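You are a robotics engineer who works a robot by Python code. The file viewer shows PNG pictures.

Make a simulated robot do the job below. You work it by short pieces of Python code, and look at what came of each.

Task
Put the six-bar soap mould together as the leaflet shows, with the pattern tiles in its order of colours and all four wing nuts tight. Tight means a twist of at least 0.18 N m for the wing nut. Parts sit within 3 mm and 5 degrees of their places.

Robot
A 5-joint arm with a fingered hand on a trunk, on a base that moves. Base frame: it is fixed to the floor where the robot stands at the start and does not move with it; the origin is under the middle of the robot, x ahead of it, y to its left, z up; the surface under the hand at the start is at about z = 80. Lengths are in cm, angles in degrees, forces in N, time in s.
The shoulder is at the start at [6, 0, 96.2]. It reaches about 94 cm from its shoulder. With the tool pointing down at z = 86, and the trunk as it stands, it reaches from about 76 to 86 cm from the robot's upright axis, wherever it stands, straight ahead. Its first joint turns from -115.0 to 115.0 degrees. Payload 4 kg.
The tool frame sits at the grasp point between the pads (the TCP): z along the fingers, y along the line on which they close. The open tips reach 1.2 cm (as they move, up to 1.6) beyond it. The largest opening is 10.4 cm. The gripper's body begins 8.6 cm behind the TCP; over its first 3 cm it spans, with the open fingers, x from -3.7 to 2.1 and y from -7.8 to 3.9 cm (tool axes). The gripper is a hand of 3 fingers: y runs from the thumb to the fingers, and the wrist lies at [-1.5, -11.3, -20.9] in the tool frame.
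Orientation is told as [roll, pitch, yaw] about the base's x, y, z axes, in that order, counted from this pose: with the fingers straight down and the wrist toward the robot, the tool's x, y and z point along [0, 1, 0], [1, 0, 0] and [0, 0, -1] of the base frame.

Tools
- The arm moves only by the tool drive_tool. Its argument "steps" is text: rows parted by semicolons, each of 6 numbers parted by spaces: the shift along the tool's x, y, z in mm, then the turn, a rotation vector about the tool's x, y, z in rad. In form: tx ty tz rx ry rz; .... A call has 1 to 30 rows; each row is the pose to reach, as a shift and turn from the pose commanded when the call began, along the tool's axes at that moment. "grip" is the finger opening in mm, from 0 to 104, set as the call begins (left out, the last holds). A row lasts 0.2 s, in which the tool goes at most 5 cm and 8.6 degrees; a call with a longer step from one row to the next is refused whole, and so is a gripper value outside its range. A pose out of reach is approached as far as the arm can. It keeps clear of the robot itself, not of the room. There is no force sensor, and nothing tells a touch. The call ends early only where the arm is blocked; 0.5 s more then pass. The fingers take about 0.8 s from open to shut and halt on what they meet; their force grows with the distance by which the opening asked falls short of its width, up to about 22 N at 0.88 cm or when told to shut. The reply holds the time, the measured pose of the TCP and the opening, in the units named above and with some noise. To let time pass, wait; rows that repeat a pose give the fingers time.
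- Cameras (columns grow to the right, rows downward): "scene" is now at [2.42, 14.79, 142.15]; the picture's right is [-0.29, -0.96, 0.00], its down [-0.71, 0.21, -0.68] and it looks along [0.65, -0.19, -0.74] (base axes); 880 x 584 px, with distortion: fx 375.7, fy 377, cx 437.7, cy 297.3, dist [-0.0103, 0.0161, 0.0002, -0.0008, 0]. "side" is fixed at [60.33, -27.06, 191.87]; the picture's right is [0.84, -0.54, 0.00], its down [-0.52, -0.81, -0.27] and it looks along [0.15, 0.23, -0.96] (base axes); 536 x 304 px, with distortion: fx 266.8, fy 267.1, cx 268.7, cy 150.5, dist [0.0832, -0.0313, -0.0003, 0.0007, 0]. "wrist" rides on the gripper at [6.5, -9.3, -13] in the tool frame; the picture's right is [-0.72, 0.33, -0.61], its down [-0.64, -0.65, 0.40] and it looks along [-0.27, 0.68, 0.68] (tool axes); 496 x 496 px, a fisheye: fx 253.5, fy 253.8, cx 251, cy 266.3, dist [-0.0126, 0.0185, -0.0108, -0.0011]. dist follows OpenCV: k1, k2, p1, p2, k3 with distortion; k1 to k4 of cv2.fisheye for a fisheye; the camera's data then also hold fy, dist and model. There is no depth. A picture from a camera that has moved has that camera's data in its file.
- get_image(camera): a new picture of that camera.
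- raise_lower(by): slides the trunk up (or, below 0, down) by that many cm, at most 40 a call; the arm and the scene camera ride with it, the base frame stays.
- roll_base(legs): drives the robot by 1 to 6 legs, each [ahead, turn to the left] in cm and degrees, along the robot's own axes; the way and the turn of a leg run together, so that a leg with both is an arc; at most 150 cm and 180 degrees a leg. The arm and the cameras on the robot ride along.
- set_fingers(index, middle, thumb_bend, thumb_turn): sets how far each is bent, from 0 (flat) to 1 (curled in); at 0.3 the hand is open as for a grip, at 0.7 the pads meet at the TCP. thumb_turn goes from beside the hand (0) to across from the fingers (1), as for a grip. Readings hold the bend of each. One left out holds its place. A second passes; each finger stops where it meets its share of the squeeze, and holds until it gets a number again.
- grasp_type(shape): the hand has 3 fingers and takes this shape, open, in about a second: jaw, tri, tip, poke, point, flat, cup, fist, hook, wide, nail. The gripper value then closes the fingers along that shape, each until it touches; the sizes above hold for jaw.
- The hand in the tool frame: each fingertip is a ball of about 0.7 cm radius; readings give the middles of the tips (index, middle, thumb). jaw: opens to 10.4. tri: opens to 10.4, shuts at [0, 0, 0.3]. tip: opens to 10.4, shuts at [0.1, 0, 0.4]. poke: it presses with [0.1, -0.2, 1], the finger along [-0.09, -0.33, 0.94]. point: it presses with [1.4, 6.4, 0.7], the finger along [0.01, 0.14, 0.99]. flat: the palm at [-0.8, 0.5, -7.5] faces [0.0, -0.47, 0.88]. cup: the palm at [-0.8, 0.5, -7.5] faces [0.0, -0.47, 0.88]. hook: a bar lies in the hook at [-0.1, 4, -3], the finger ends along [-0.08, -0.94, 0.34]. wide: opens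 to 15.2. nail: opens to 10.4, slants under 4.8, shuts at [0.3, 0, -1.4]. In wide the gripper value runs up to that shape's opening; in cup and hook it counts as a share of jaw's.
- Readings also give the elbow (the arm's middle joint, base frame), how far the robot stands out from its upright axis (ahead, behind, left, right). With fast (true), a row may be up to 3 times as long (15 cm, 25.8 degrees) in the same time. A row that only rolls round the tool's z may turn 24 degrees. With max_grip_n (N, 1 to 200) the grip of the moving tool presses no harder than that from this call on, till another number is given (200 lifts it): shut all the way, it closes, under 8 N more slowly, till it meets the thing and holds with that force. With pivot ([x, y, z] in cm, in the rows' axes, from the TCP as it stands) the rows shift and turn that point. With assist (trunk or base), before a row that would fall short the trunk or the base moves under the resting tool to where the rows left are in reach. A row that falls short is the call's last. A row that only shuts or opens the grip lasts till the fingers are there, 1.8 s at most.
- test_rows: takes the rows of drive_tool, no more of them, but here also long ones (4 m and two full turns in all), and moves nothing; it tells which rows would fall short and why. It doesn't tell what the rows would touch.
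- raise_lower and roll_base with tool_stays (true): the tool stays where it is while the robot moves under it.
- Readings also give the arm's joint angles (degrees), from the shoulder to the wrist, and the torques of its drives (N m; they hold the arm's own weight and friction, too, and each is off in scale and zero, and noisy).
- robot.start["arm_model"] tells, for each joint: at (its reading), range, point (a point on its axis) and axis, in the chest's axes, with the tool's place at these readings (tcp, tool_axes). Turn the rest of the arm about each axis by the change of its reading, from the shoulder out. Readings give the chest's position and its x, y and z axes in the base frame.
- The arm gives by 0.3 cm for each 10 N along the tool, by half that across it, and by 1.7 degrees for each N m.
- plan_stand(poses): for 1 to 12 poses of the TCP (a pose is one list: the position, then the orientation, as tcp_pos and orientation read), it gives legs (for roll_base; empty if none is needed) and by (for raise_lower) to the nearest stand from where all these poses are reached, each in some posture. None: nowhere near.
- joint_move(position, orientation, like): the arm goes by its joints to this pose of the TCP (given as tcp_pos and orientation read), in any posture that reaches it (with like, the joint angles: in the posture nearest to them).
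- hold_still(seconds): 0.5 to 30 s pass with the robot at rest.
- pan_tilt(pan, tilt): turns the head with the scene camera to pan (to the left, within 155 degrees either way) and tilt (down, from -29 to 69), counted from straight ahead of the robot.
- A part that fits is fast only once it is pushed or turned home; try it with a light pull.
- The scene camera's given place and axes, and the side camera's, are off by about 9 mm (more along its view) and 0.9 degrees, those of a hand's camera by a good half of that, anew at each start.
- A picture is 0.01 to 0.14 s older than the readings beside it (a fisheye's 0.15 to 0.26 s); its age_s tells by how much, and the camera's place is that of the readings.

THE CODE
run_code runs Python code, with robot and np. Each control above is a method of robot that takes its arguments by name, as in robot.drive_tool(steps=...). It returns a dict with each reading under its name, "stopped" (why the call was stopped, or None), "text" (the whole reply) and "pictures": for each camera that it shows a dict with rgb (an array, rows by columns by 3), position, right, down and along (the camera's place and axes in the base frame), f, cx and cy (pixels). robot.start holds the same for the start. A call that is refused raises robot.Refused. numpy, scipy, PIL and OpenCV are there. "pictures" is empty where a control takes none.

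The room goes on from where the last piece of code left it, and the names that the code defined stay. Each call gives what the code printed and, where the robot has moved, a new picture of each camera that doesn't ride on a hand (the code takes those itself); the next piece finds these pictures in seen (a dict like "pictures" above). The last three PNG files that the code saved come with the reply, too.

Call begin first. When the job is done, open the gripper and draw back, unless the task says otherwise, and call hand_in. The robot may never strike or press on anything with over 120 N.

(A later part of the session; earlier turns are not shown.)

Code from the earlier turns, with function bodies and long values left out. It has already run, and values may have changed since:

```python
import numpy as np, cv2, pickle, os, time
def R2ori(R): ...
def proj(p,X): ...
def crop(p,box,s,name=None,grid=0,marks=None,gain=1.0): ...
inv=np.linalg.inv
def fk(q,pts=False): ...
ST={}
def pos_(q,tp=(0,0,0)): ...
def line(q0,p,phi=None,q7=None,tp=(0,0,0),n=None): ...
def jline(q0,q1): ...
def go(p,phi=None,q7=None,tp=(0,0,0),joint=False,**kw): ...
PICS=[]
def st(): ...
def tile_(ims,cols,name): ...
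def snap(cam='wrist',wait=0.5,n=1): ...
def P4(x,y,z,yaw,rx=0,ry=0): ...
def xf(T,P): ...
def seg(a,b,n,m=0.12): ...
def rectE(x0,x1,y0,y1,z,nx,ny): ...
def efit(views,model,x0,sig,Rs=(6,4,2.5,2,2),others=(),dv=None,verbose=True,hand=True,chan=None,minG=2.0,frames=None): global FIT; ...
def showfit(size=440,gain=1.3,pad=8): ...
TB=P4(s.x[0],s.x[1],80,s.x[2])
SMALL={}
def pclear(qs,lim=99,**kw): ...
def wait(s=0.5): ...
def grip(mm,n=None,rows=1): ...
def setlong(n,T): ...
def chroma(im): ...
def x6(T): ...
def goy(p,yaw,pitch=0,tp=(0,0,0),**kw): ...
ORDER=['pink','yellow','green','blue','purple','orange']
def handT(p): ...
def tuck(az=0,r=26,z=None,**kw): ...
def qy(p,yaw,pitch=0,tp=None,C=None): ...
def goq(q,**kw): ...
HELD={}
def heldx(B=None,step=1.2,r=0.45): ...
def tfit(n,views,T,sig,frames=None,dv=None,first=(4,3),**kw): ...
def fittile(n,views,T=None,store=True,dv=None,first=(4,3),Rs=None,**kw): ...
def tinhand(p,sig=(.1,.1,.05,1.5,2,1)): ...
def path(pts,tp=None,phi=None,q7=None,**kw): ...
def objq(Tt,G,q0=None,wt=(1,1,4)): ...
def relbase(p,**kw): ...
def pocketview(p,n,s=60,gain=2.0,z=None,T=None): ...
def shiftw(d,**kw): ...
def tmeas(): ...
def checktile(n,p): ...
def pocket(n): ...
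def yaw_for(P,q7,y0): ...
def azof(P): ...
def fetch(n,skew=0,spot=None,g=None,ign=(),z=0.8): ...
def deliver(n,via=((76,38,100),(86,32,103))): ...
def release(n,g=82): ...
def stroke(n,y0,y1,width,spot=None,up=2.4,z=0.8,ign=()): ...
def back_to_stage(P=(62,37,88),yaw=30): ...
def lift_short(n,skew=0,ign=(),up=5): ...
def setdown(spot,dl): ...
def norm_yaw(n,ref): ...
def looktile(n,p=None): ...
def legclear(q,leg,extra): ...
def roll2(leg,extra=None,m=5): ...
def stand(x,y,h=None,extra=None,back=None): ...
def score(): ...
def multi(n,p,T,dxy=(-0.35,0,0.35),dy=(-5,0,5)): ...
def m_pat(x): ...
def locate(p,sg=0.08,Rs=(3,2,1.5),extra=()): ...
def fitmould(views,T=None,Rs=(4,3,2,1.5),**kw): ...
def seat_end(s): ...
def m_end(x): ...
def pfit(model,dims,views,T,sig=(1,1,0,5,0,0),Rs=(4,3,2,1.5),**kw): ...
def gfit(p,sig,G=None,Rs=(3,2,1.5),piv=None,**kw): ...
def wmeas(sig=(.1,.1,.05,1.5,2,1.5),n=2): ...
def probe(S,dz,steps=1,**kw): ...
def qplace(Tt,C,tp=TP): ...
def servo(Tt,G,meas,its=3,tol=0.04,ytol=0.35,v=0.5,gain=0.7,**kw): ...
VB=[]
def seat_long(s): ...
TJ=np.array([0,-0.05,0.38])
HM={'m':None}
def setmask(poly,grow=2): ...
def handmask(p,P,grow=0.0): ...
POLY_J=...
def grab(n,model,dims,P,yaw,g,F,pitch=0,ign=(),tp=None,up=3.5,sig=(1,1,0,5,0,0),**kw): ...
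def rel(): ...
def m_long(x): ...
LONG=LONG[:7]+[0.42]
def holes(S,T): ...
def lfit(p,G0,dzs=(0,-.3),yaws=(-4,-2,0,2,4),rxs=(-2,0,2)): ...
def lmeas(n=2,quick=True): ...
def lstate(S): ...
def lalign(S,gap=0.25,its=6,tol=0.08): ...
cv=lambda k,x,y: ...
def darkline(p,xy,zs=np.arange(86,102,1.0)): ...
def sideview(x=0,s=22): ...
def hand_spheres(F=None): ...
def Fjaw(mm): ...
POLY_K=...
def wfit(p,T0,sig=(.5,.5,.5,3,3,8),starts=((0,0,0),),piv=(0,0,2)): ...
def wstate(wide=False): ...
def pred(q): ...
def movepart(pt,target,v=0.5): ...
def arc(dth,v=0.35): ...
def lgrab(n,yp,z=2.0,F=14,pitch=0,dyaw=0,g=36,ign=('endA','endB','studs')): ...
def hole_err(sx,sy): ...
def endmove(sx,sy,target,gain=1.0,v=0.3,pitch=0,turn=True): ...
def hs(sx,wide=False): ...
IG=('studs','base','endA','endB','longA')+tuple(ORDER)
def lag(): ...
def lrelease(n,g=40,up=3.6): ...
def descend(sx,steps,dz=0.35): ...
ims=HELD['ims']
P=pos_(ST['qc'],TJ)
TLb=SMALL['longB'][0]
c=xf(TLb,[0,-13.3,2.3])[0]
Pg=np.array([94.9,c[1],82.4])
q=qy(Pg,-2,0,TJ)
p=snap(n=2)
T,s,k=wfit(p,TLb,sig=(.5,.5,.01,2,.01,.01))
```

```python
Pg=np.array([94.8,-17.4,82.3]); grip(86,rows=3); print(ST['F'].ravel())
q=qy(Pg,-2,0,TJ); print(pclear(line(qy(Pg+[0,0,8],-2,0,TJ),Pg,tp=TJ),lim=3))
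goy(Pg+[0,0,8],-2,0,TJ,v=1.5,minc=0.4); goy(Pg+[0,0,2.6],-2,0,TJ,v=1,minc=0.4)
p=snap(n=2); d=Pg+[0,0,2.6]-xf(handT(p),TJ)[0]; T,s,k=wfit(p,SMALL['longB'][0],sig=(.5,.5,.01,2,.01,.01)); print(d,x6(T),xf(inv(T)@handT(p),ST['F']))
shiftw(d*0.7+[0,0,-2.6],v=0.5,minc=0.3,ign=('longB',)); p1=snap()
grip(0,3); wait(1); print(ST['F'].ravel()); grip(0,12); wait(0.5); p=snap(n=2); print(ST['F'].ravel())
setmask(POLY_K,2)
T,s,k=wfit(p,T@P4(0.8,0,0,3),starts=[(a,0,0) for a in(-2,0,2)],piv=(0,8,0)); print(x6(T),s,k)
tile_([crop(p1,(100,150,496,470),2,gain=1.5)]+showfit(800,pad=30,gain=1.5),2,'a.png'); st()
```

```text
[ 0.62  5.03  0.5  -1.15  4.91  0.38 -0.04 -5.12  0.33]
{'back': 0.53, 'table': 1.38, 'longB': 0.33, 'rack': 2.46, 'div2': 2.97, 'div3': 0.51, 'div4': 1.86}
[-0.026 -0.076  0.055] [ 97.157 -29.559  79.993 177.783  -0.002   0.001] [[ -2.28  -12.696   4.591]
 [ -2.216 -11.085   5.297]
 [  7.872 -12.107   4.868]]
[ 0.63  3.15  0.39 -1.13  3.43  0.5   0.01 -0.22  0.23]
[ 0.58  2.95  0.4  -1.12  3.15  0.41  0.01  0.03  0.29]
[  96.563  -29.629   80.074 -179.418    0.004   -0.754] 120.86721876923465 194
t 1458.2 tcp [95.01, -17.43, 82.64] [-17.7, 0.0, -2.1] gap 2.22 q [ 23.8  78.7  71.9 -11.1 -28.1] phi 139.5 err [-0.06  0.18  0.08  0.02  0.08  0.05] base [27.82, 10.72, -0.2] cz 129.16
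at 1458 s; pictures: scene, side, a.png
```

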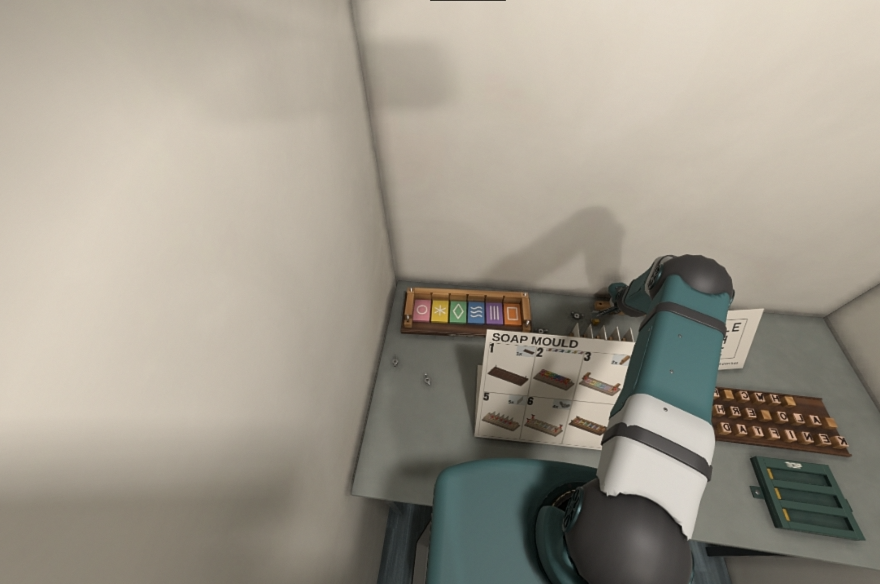

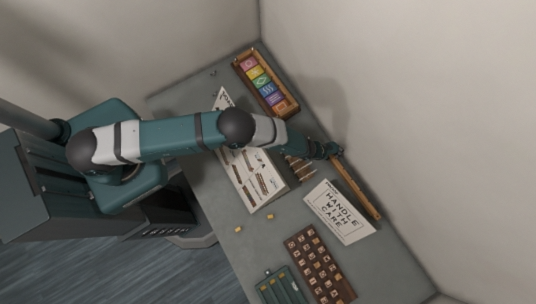

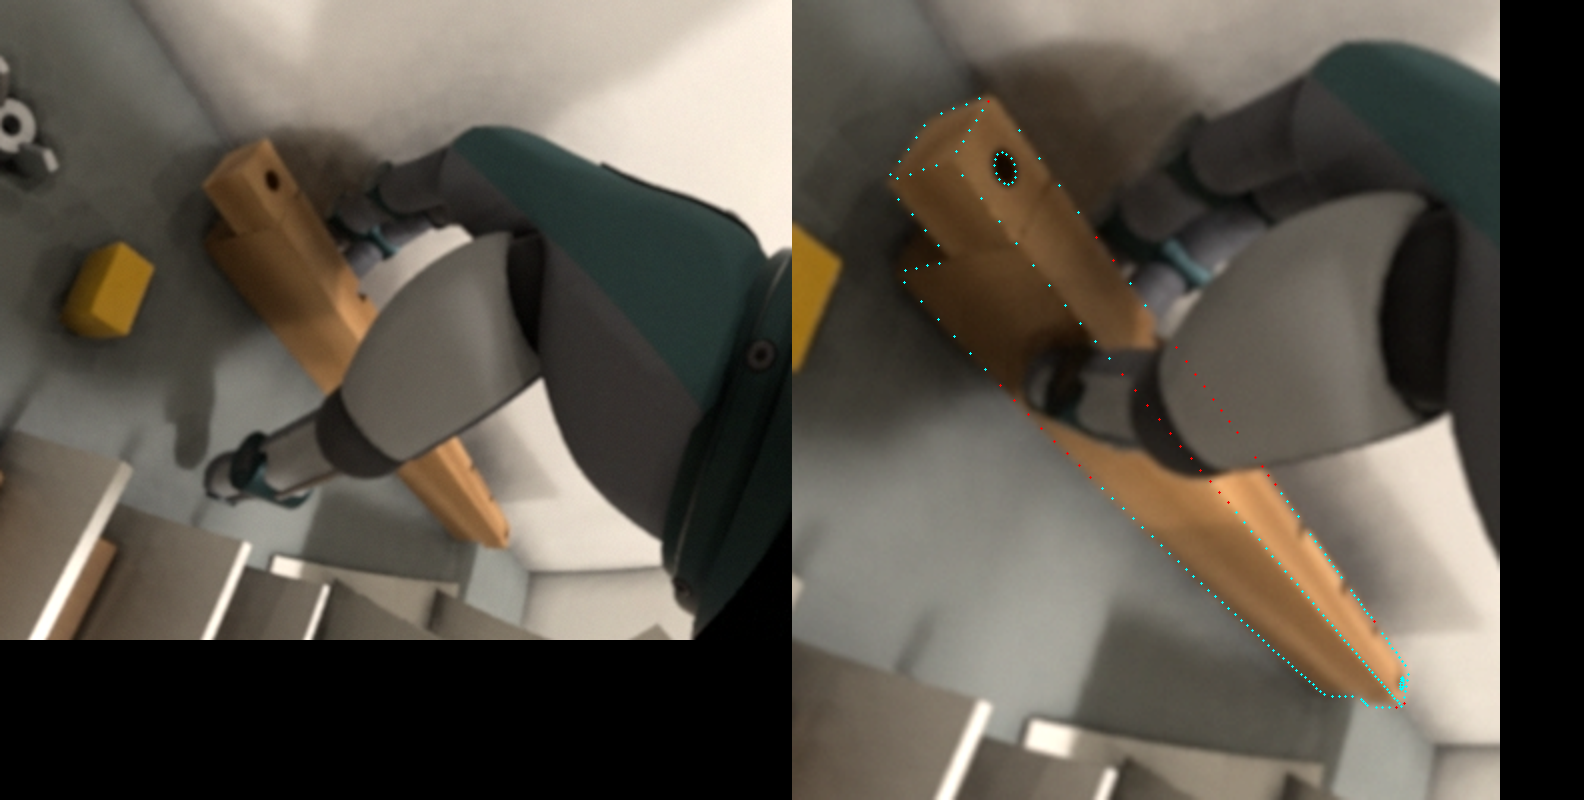

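```python
G=inv(handT(p))@T; HELD.update(n='longB',G=G,G0=G,B=SMALL['longB'][1],model=(m_long,LONG),piv=xf(inv(G),[0,1.5,0.38])[0],p=p,last=p); del SMALL['longB']
P=pos_(ST['qc'],TJ); goy(P+[-0.2,0.5,0.5],-1,0,TJ,v=0.4,minc=0.3)
goy(P+[-0.4,8,0.5],0,0,TJ,v=0.8,minc=0.3); p=snap(); T,s,k=wfit(p,P4(96.3,-21.6,80.2,180,0,0),starts=[(a,b,0) for a in(-1,1) for b in (0,-1)]); print(x6(T),s,k,ST['F'].ravel()); ims=showfit(800,pad=60,gain=1.5)
assert s>0.5*k and xf(T,[1,-17.8,0])[0][0]>94.6
goy(P+[-0.55,17,0.5],0,0,TJ,v=0.8,minc=0.3); shiftw([0,0,-0.5],v=0.25,minc=0.3); p=snap(); T,s,k=wfit(p,P4(96.1,-12.6,80,180,0,0),starts=[(a,0,0) for a in(-1,0,1)]); print(x6(T),s,k)
tile_(ims+showfit(800,pad=60,gain=1.5),2,'a.png')
```

```text
[  96.381  -21.476   80.296 -177.931   -1.161   -0.911] 125.01704124110562 195 [ 0.55  3.06  0.38 -1.12  3.15  0.41  0.01  0.03  0.29]
[  96.208  -12.524   80.152 -177.652   -0.636   -0.976] 136.11375813435603 201
at 1467 s; pictures: scene, side, a.png
```

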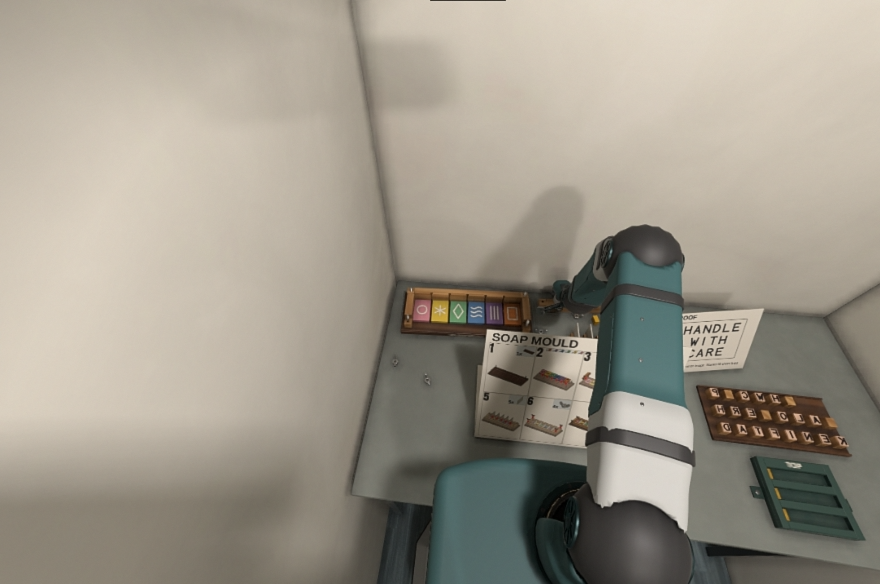

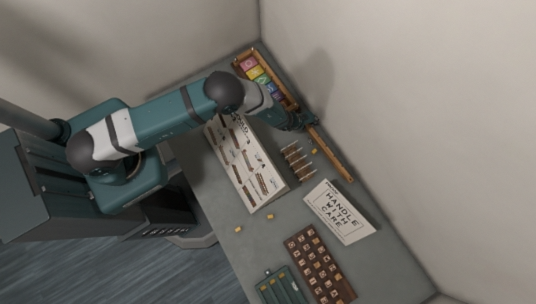

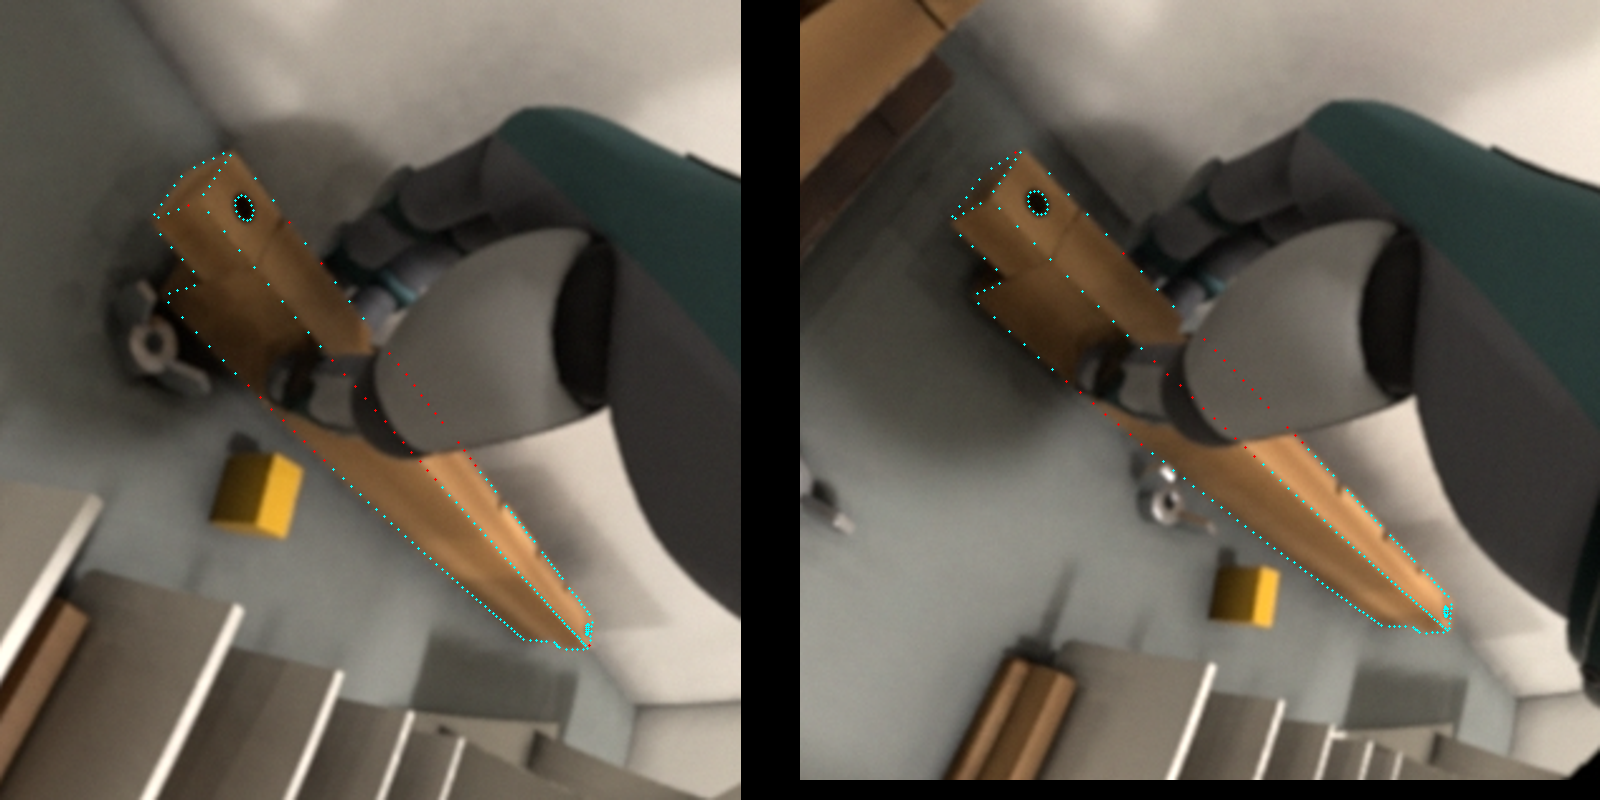

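```python
shiftw([0,0,-0.15],v=0.15,minc=0.3); grip(62,rows=4); HELD.clear(); HM['m']=None; setlong('longB',P4(*T[:2,3],80,x6(T)[3]))
shiftw([0,0,4],v=0.8,ign=('longB',),minc=0.3); P=pos_(ST['qc'],TJ); go(P+[-3,0,28],tp=TJ,v=3); tuck(az=0,r=43,z=120)
stand(13,10.5,0,back=True); stand(13,-25.5,0); stand(28,-25.5,0)
q=qy(np.array([90,-12.5,108.]),2,0,TJ); goq(q); goy(np.array([93.5,-12.5,93]),2,0,TJ,v=2.5)
p=snap(n=2); T,s,k=wfit(p,SMALL['longB'][0],sig=(.5,.5,.01,2,.01,.01),starts=[(a,0,0) for a in(-1,0,1)]); print(x6(T),s,k); setlong('longB',T)
tile_(showfit(900,pad=60,gain=1.5),1,'a.png')
for g,x in ((76,94.4),(70,94.6),(64,94.9)):
    Pg=np.array([x,T[1,3]+0.05,81.95]); q=qy(Pg,2,0,TJ); print(g,q.round(1),R2ori((ST['C0']@fk(q))[:3,:3]),pclear(line(qy(Pg+[0,0,8],2,0,TJ),Pg,tp=TJ),lim=4,F=Fjaw(g)))
```

```text
base [13.2 10.4 -0.5]
base [ 12.8 -25.    1. ]
base [ 28.1 -25.6  -0. ]
[  96.293  -12.532   80.005 -177.999    0.       0.001] 130.57615083615704 177
76 [-10.2  74.4  84.5 -16.4  10.3] [6.262 0.    2.   ] {'back': 0.95, 'table': 1.12, 'sign': 3.91, 'rack': 2.32, 'div1': 3.67, 'div2': 0.57, 'div3': 1.25, 'q1': 0.15, 'longB': 0.94}
70 [-10.2  74.6  84.1 -16.1  10.3] [6.238 0.    2.   ] {'back': 0.84, 'table': 1.12, 'sign': 3.95, 'rack': 2.75, 'div1': 3.73, 'div2': 0.76, 'div3': 1.42, 'q1': -0.35, 'longB': 0.84}
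64 [-10.2  74.8  83.3 -15.6  10.2] [6.203 0.    2.   ] {'back': 0.63, 'table': 1.12, 'rack': 3.23, 'div1': 3.85, 'div2': 1.08, 'div3': 1.69, 'q1': -0.67, 'longB': 0.84}
at 1504 s; pictures: scene, side, a.png
```

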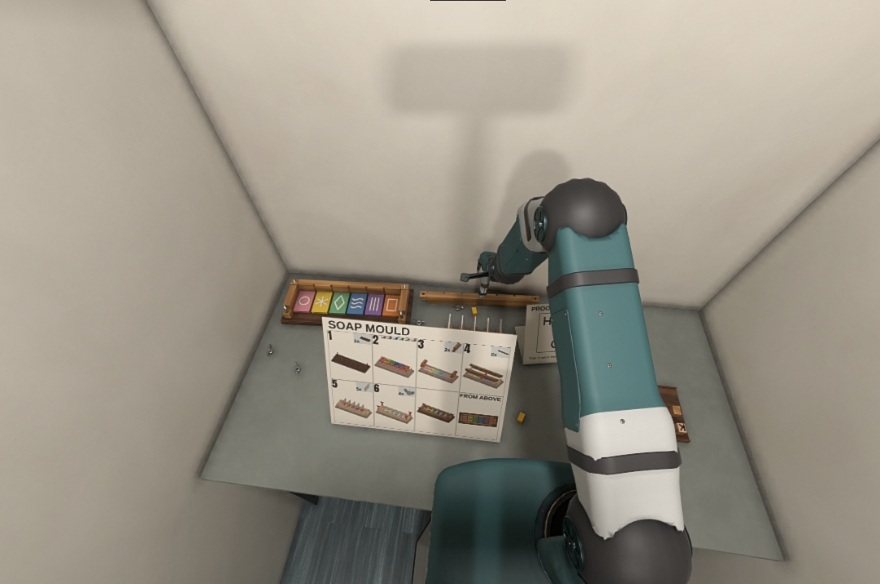

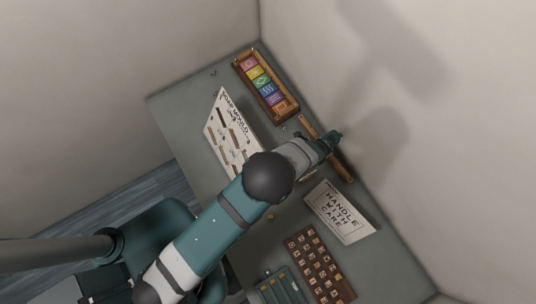

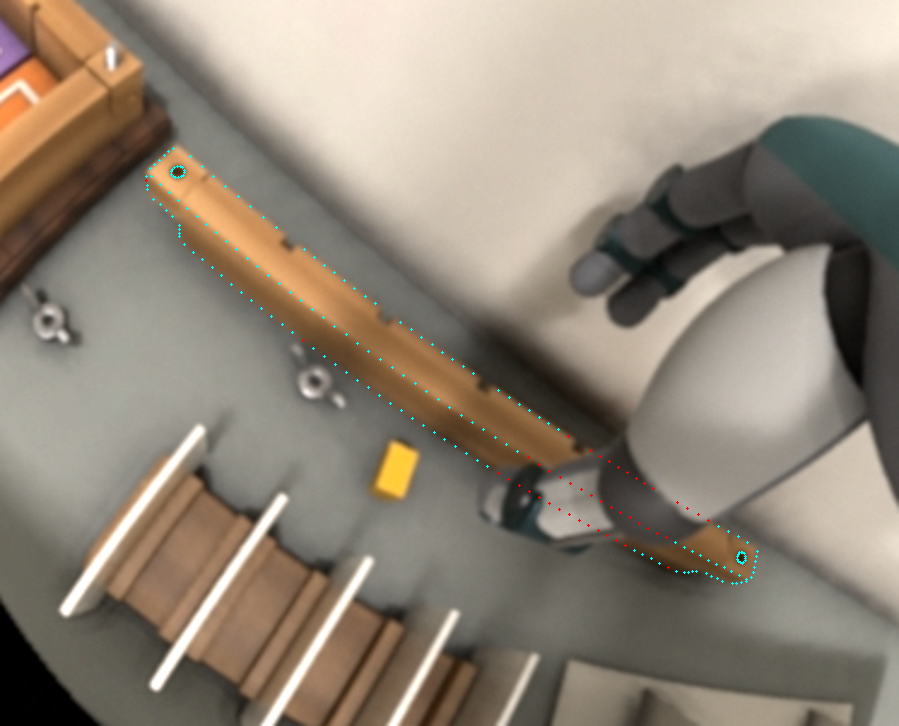

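```python
def m_box(x):
    L,W,H=x[6:9]; E=rectE(-L/2,L/2,-W/2,W/2,H,6,5)+rectE(-L/2,L/2,-W/2,W/2,0,6,5)
    for s in (-1,1):
        for t in (-1,1): E.append(seg([s*L/2,t*W/2,0],[s*L/2,t*W/2,H],4,.2))
    return P4(*x[:6]),[((-L/2,-W/2,0),(L/2,W/2,H))],np.vstack(E)
print(SMALL['q1'])
V=[PICS[-1],PICS[-2],PICS[-3],VB[0],VB[1]]
best=None
for H in (1.2,1.6,2.0):
  for ya in (-15,0,15):
    x=efit(V,m_box,[92.1,-11.5,80,ya,0,0,1.9,1.2,H],[.5,.5,0,15,0,0,.4,.3,.5],Rs=(5,3,2),sil=True,chan=chroma,verbose=False); s=sum(float((w[ok]*np.exp(-e**2/0.5)).sum()) for e,(ok,uv,n,w) in zip(FIT['es'],FIT['M']))
    if best is None or s>best[0]: best=(s,x)
x=efit(V,m_box,best[1],[.5,.5,0,15,0,0,.4,.3,.5],Rs=(2,),sil=True,chan=chroma); tile_(showfit(300,pad=10),5,'a.png')
SMALL['q1']=m_box(x)[:2]
```

```text
(array([[  1. ,   0. ,   0. ,  92. ],
       [  0. ,   1. ,   0. , -11.5],
       [  0. ,   0. ,   1. ,  80. ],
       [  0. ,   0. ,   0. ,   1. ]]), [((-1.3, -1.1, 0), (1.3, 1.1, 2.2))])
fit [ 92.136 -11.513  80.     11.467   0.      0.      2.093   1.156   2.159] sd [0.01 0.01 0.6  0.01 0.02 0.02] n [30, 36, 33, 31, 34] med 0.38
at 1504 s; pictures: a.png
```

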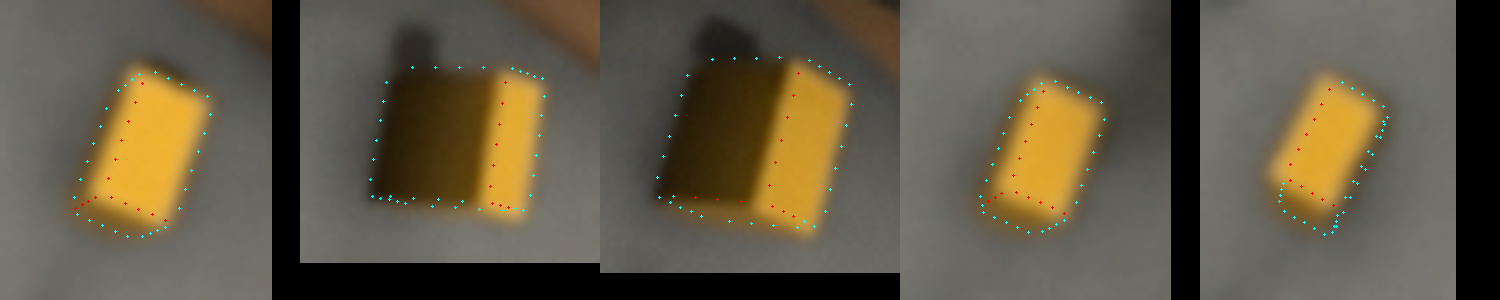

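```python
def backgrab(y,x,g,F=15,z=81.95):
    Pg=np.array([x,y,z]); grip(g,rows=3); goy(Pg+[0,0,4],2,0,TJ,v=1.5,minc=0.4,ign=('longB',)); p=snap(); d=Pg+[0,0,4]-xf(handT(p),TJ)[0]
    print(pclear(line(ST['qc'],Pg,tp=TJ),lim=1.5)); shiftw(d*0.7+[0,0,-4],v=0.6,minc=0.3); grip(0,3); wait(0.8); grip(0,F); wait(0.5); print(ST['F'].ravel())
backgrab(-14.2,95.3,50,F=10,z=82.1)
shiftw([-0.1,-1.7,0.05],v=0.4,minc=0.3); grip(50,rows=4); setlong('longB',SMALL['longB'][0]@P4(0.1,1.7,0,0))
shiftw([0,0,3.5],v=0.8,minc=0.3,ign=('longB',)); p=snap(n=2); T,s,k=wfit(p,SMALL['longB'][0],sig=(.5,.5,.01,2,.01,.01),starts=[(a,0,0) for a in(-1,0,1)]); print(x6(T),s,k); setlong('longB',T)
backgrab(T[1,3]+0.1,T[0,3]-0.75,46,F=16,z=81.85)
setmask(POLY_K,3); p=snap(n=2); T,s,k=wfit(p,T,starts=[(a,0,0) for a in(-1,0,1)]); print(x6(T),s,k); ims=showfit(850,pad=20,gain=1.5)
G=inv(handT(p))@T; HELD.update(n='longB',G=G,G0=G,B=SMALL['longB'][1],model=(m_long,LONG),piv=xf(inv(G),[0,0.7,0.38])[0],p=p,last=p); del SMALL['longB']; print(HELD['piv'])
shiftw([0,0,1],v=0.25,minc=0.3); shiftw([0,0,2],v=0.5,minc=0.3); p=snap(n=2); T,s,k=wfit(p,handT(p)@G,starts=[(a,b,0) for a in(-2,0,2) for b in (-2,0,2)]); HELD['G']=inv(handT(p))@T; print(rel(),s,k)
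tile_(ims+showfit(850,pad=20,gain=1.5),2,'a.png')
```

```text
{'back': 0.48, 'table': 1.3, 'q1': 1.48, 'longB': 0.45}
[ 0.58  2.14  0.4  -1.09  2.23  0.31 -0.02 -0.89  0.27]
Traceback (most recent call last):
  File "code159", line 6, in <module>
    shiftw([-0.1,-1.7,0.05],v=0.4,minc=0.3); grip(50,rows=4); setlong('longB',SMALL['longB'][0]@P4(0.1,1.7,0,0))
    ~~~~~~^^^^^^^^^^^^^^^^^^^^^^^^^^^^^^^^^
AssertionError: ('clearance', {'longB': -0.74})
at 1515 s; pictures: scene, side
```

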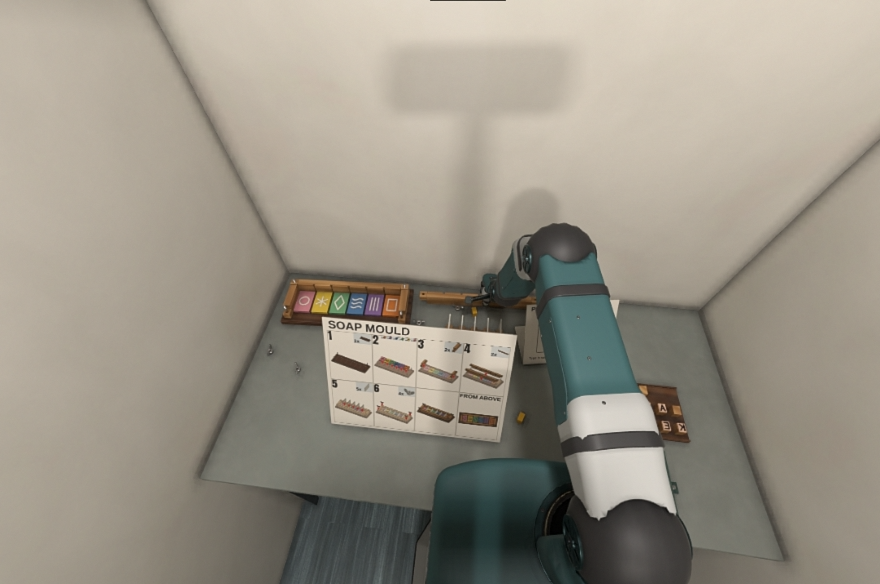

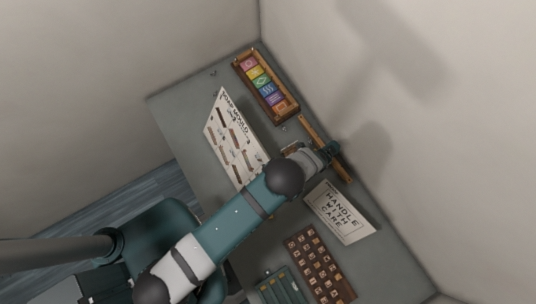

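```python
shiftw([-0.1,-1.7,0.05],v=0.4,minc=0.3,ign=('longB',)); grip(50,rows=4); setlong('longB',SMALL['longB'][0]@P4(0.2,1.7,0,0))
shiftw([0,0,3.5],v=0.8,minc=0.3,ign=('longB',)); p=snap(n=2); T,s,k=wfit(p,SMALL['longB'][0],sig=(.5,.5,.01,2,.01,.01),starts=[(a,0,0) for a in(-1,0,1)]); print(x6(T),s,k); setlong('longB',T)
backgrab(T[1,3]+0.1,T[0,3]-0.65,46,F=16,z=81.85)
setmask(POLY_K,3); p=snap(n=2); T,s,k=wfit(p,T,starts=[(a,0,0) for a in(-1,0,1)]); print(x6(T),s,k); ims=showfit(850,pad=20,gain=1.5)
G=inv(handT(p))@T; HELD.update(n='longB',G=G,G0=G,B=SMALL['longB'][1],model=(m_long,LONG),piv=xf(inv(G),[0,0.7,0.38])[0],p=p,last=p); del SMALL['longB']; print(HELD['piv'])
shiftw([0,0,1],v=0.25,minc=0.3); shiftw([0,0,2],v=0.5,minc=0.3); p=snap(n=2); T,s,k=wfit(p,handT(p)@G,starts=[(a,b,0) for a in(-2,0,2) for b in (-2,0,2)]); HELD['G']=inv(handT(p))@T; print(rel(),s,k)
tile_(ims+showfit(850,pad=20,gain=1.5),2,'a.png')
```

```text
[  95.853  -14.101   80.01  -179.395    0.       0.   ] 130.72237947484666 177
{'back': 0.71, 'table': 0.98, 'q1': 1.2, 'longB': 0.67}
[ 0.6   1.87  0.31 -1.09  1.72  0.44  0.04 -1.13  0.27]
[  95.456  -14.216   80.009 -179.897   -0.185   -1.127] 134.96859975709197 197
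[-0.451 -0.289  1.901]
[ 0.01  0.02 -0.04  0.   -0.92  0.28] 152.83502032346126 196
at 1534 s; pictures: scene, side, a.png
```

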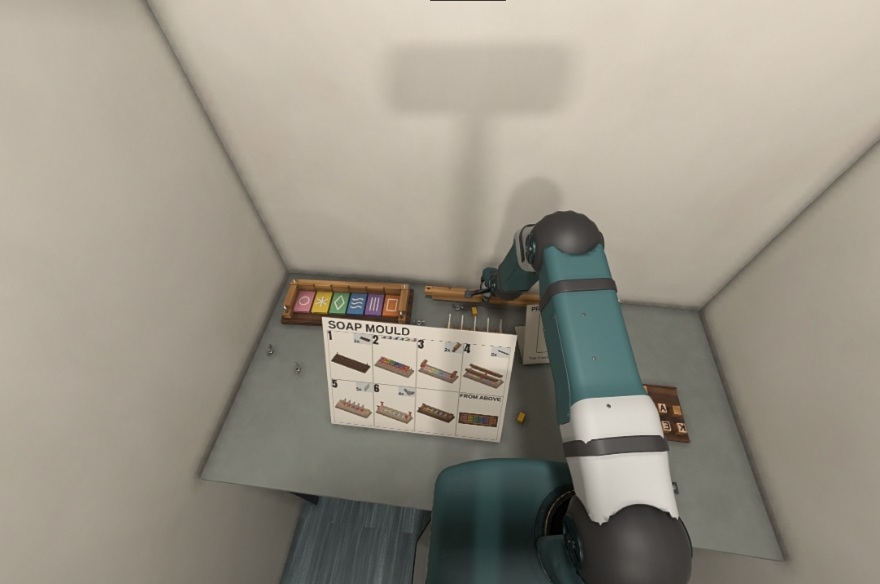

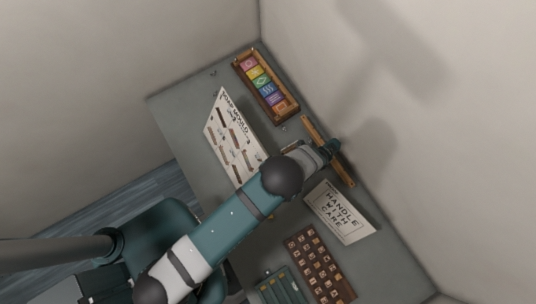

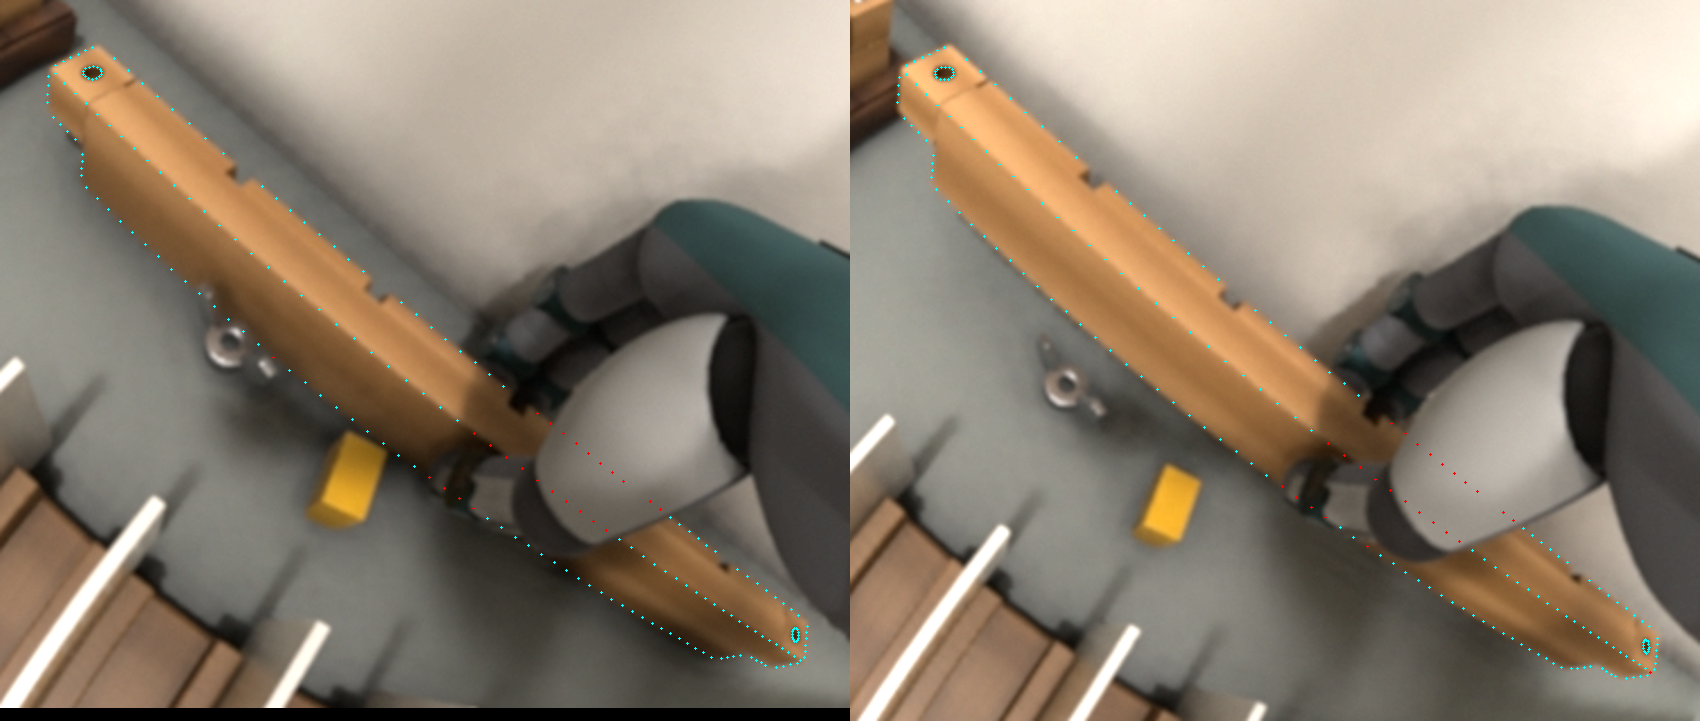

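```python
setmask(POLY_J,4)
def chk():
    p=snap(); T,s,k=wfit(p,handT(p)@HELD['G'],starts=[(a,b,0) for a in(-2.5,0,2.5) for b in (-2,0,2)],piv=HELD['piv']); HELD['G']=inv(handT(p))@T; HELD['ims']=showfit(850,pad=20,gain=1.2)
    tz=xf(inv(HELD['G']),ST['F'])[:,2]; print('t',ST['r']['time_s'],rel(),round(s),k,tz.round(2)); assert s>0.45*k and tz.max()<2.7
ex=heldx(HELD['B'],step=1.5,r=0.9); P=pos_(ST['qc'],TJ)
path([P+[-0.5,0,16],P+[-6,0,30]],tp=TJ,extra=ex,v=2.5,minc=0.4); tuck(az=0,r=44,z=120,extra=ex,v=2.5,w=4); chk()
stand(13,-25.5,0,back=True,extra=ex); chk()
stand(13,10.3,0,extra=ex); chk()
stand(28,10.3,0,extra=ex); chk(); tile_(HELD['ims'],1,'a.png'); st()
```

```text
t 1540.4 [ 0.06  0.15 -0.04  1.27 -1.46  0.7 ] 145 186 [2.1  1.81 1.99]
base [ 13.2 -25.6   0.3]
t 1543.1 [ 0.06  0.06 -0.05  0.72 -1.29  0.48] 152 184 [2.11 1.82 2.11]
base [10.9 10.5 -1.7]
t 1564.5 [ 0.06 -0.03 -0.07  0.44 -2.26  2.47] 161 186 [2.04 1.79 2.16]
base [27.9 10.1 -0. ]
t 1569.5 [ 0.01 -0.06 -0.09  0.53 -3.    1.36] 163 186 [2.07 1.97 2.05]
t 1569.5 tcp [48.7, -31.72, 120.19] [4.9, -0.1, -79.4] gap 1.68 q [ 72.9   1.7 132.5   8.4   8.1] phi 142.6 err [-0.15 -0.03  0.04 -0.01  0.01  0.03] base [27.97, 10.19, 0.1] cz 129.15
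at 1570 s; pictures: scene, side, a.png
```

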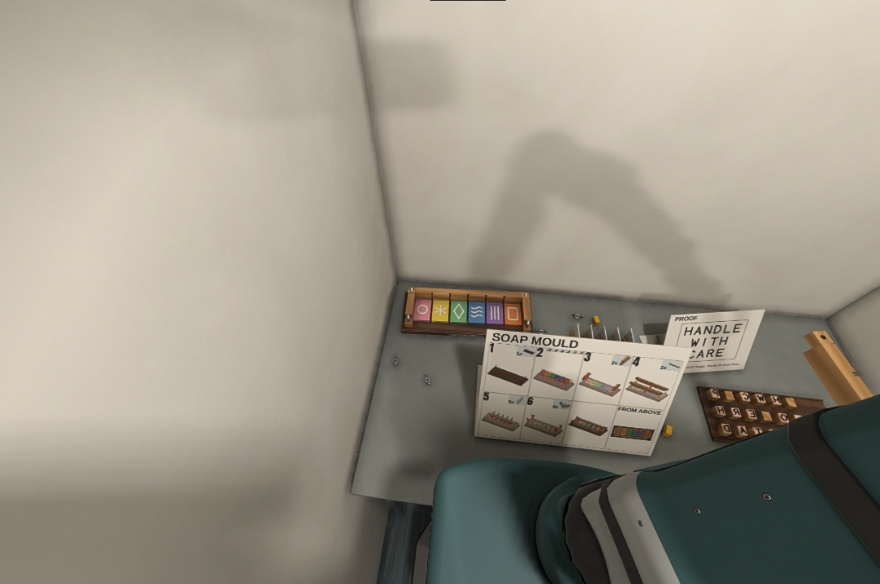

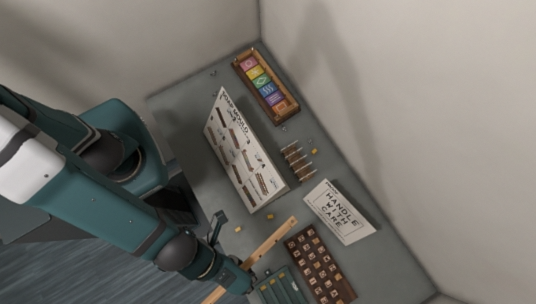

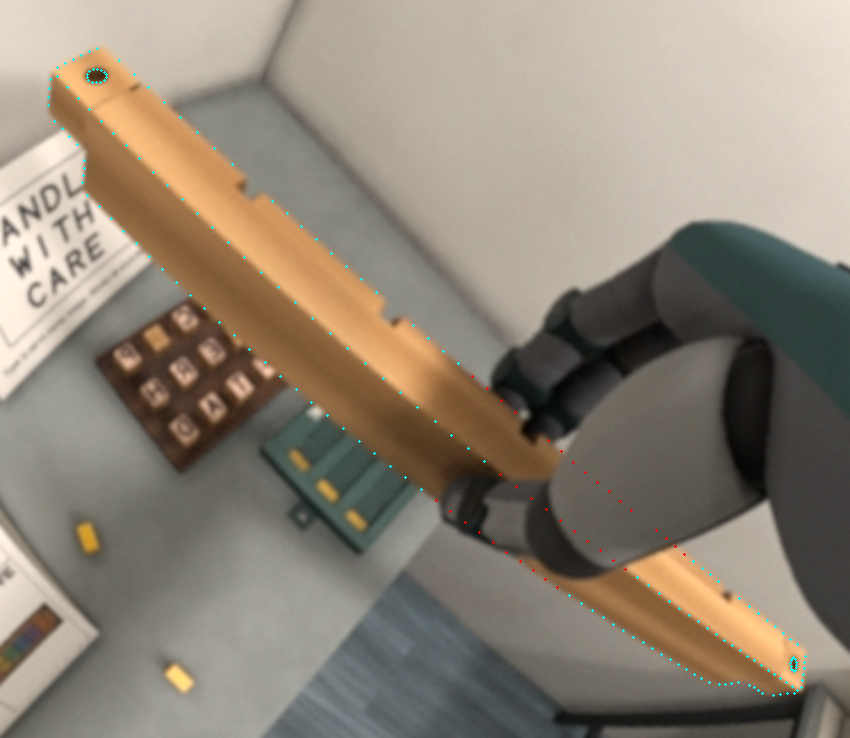

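```python
PIV=np.array([0,0.35,0.38]); IG=('studs','base','endA','endB','longA','longB')+tuple(ORDER)
ex=heldx(HELD['B'],step=1.5,r=0.9)
q1=qy(np.array([82,24,116.]),2,1,PIV); print(pclear(jline(ST['qc'],q1),lim=8,extra=ex)); goq(q1,v=2.5,w=4,extra=ex)
Pc=xf(TB,[-0.8,1.0,11.5])[0]; goy(Pc+[0,0,8],2,1,PIV,v=2,extra=ex); goy(Pc,2,1,PIV,v=1.2,extra=ex)
def wstate(wide=False):
    p=snap(n=2); r=locate(p); oth=[SMALL[k] for k in ('endA','endB') if k in SMALL]
    S=[(a,b,c) for a in((-3,0,3) if wide else (0,)) for b in(0,-3,3) for c in ((0,) if wide else (0,))]
    T,s,n=wfit(r,handT(r)@HELD['G'],starts=S,piv=HELD['piv'])
    if s<0.55*n or s<80: T,s,n=wfit(r,handT(r)@HELD['G'],starts=[(a,b,c) for a in(-5,-2.5,0,2.5,5) for b in(-5,-2.5,0,2.5,5) for c in (0,-6,6)],piv=HELD['piv'])
    HELD['ims']=showfit(850,pad=20,gain=1.5); HELD['last']=r; HELD['raw']=p
    assert s>0.5*n and s>70,('bad fit',s,n)
    HELD['G']=inv(handT(r))@T; L=inv(TB)@T@(P4(0,0,0,180) if T[1,1]<0 else np.eye(4)); Fp=xf(inv(HELD['G']),ST['F'])
    print('t',ST['r']['time_s'],x6(L).round(2),'s',round(s),n,'rel',rel(),'tipz',Fp[:,2].round(2),'ends',xf(L,[[0,15.67,0],[0,-15.67,0]]).round(2).tolist())
    assert Fp[:,2].max()<3.3,'slipping'
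    return handT(r),HELD['G']
wstate(True); tile_(HELD['ims'],1,'a.png'); st(); print(pclear([ST['qc']],lim=4))
```

```text
{'leaf': 7.76, 'self': 5.88}
t 1581.7 [-0.89  0.99  9.51 -1.4   7.4   0.86] s 120 174 rel [ 0.02 -0.04 -0.09  0.18 -2.98  1.06] tipz [2.08 1.94 2.15] ends [[-0.48, 16.52, 11.53], [-1.3, -14.55, 7.5]]
t 1581.7 tcp [89.71, 27.31, 91.89] [9.4, 0.9, 2.1] gap 1.65 q [-14.7  57.2 102.3 -16.7  15.7] phi 142.8 err [ 0.1   0.06  0.01 -0.08 -0.11 -0.12] base [27.97, 10.19, 0.1] cz 129.14
{}
at 1582 s; pictures: scene, side, a.png
```

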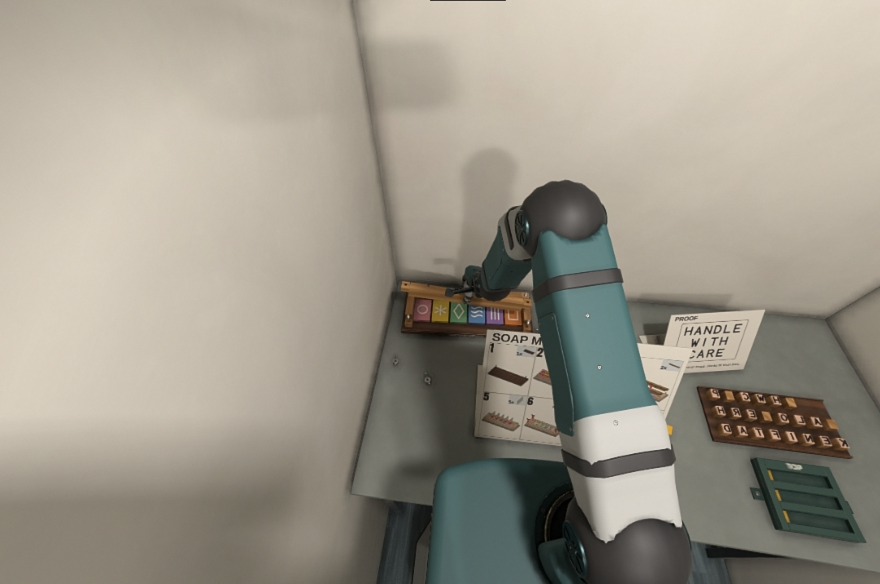

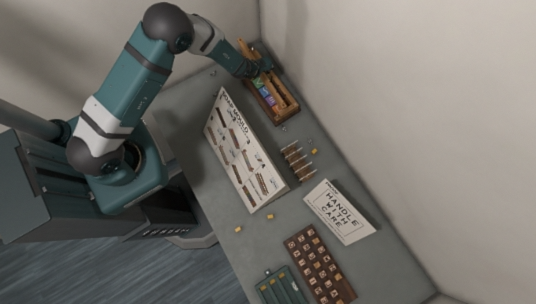

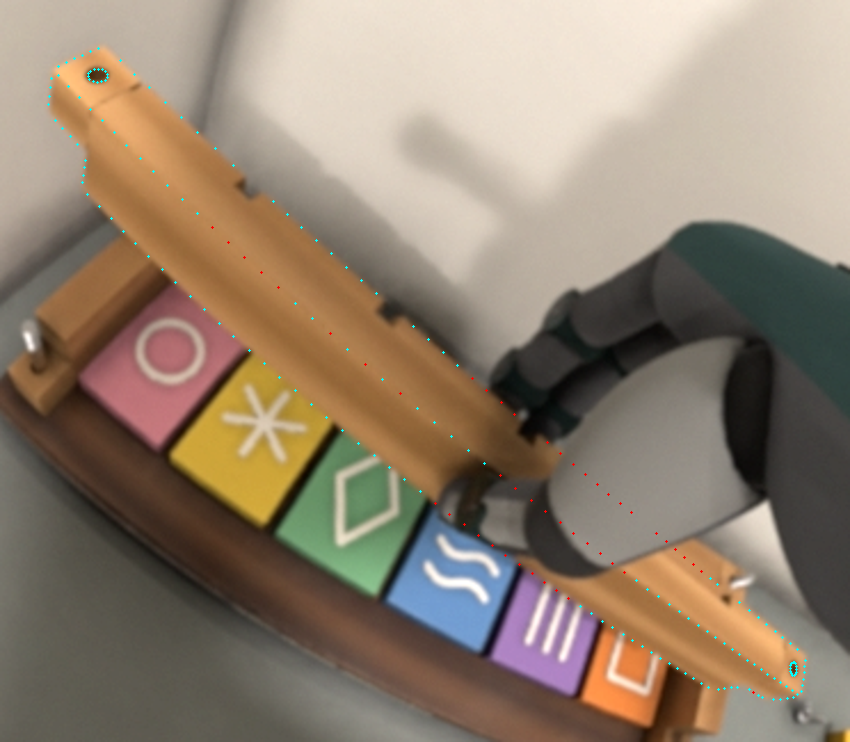

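```python
P=pos_(ST['qc'],PIV); goy(P+[-0.8,-0.05,-2.8],2,2,PIV,v=0.6,ign=IG); wstate(); print(pclear([ST['qc']],lim=4))
L=inv(TB)@handT(HELD['last'])@HELD['G']; dz=L[2,3]-4.9
shiftw([0,0,-dz*0.55],v=0.3,ign=IG); wstate(True)
L=inv(TB)@handT(HELD['last'])@HELD['G']; shiftw([0,0,4.88-L[2,3]],v=0.25,ign=IG); wstate(True); ims=HELD['ims']; print(pclear([ST['qc']],lim=4))
L=inv(TB)@handT(HELD['last'])@HELD['G']; assert L[2,3]<5.1
tile_(ims+lrelease('longB',g=40),2,'a.png')
```

```text
t 1583.9 [-1.66  0.96  6.72 -1.3   7.31  1.74] s 120 174 rel [ 0.03 -0.01 -0.08  0.21 -3.11  1.27] tipz [2.06 1.92 2.14] ends [[-1.25, 16.49, 8.71], [-2.07, -14.58, 4.73]]
{'leaf': 3.25, 'longA': 3.89}
t 1586.0 [-1.72  0.83  5.68 -1.55  5.75  1.74] s 130 174 rel [ 0.04  0.03 -0.07  0.06 -1.51  1.28] tipz [2.07 1.88 2.13] ends [[-1.25, 16.42, 7.25], [-2.19, -14.75, 4.11]]
t 1588.1 [-1.88  0.67  5.02 -1.54  3.52  1.82] s 134 175 rel [ 0.02  0.08 -0.06  0.03  0.59  1.18] tipz [2.09 1.89 2.04] ends [[-1.43, 16.31, 5.99], [-2.33, -14.96, 4.06]]
{'leaf': 2.61, 'base': 3.8, 'blue': 3.22, 'green': 3.24, 'longA': 2.42}
[ -1.8    0.72   4.98 178.41  -3.48  -0.13] 113 156 [[-1.33, 17.34, 7.71], [-2.27, -16.1, 5.68]]
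at 1592 s; pictures: scene, side, a.png
```

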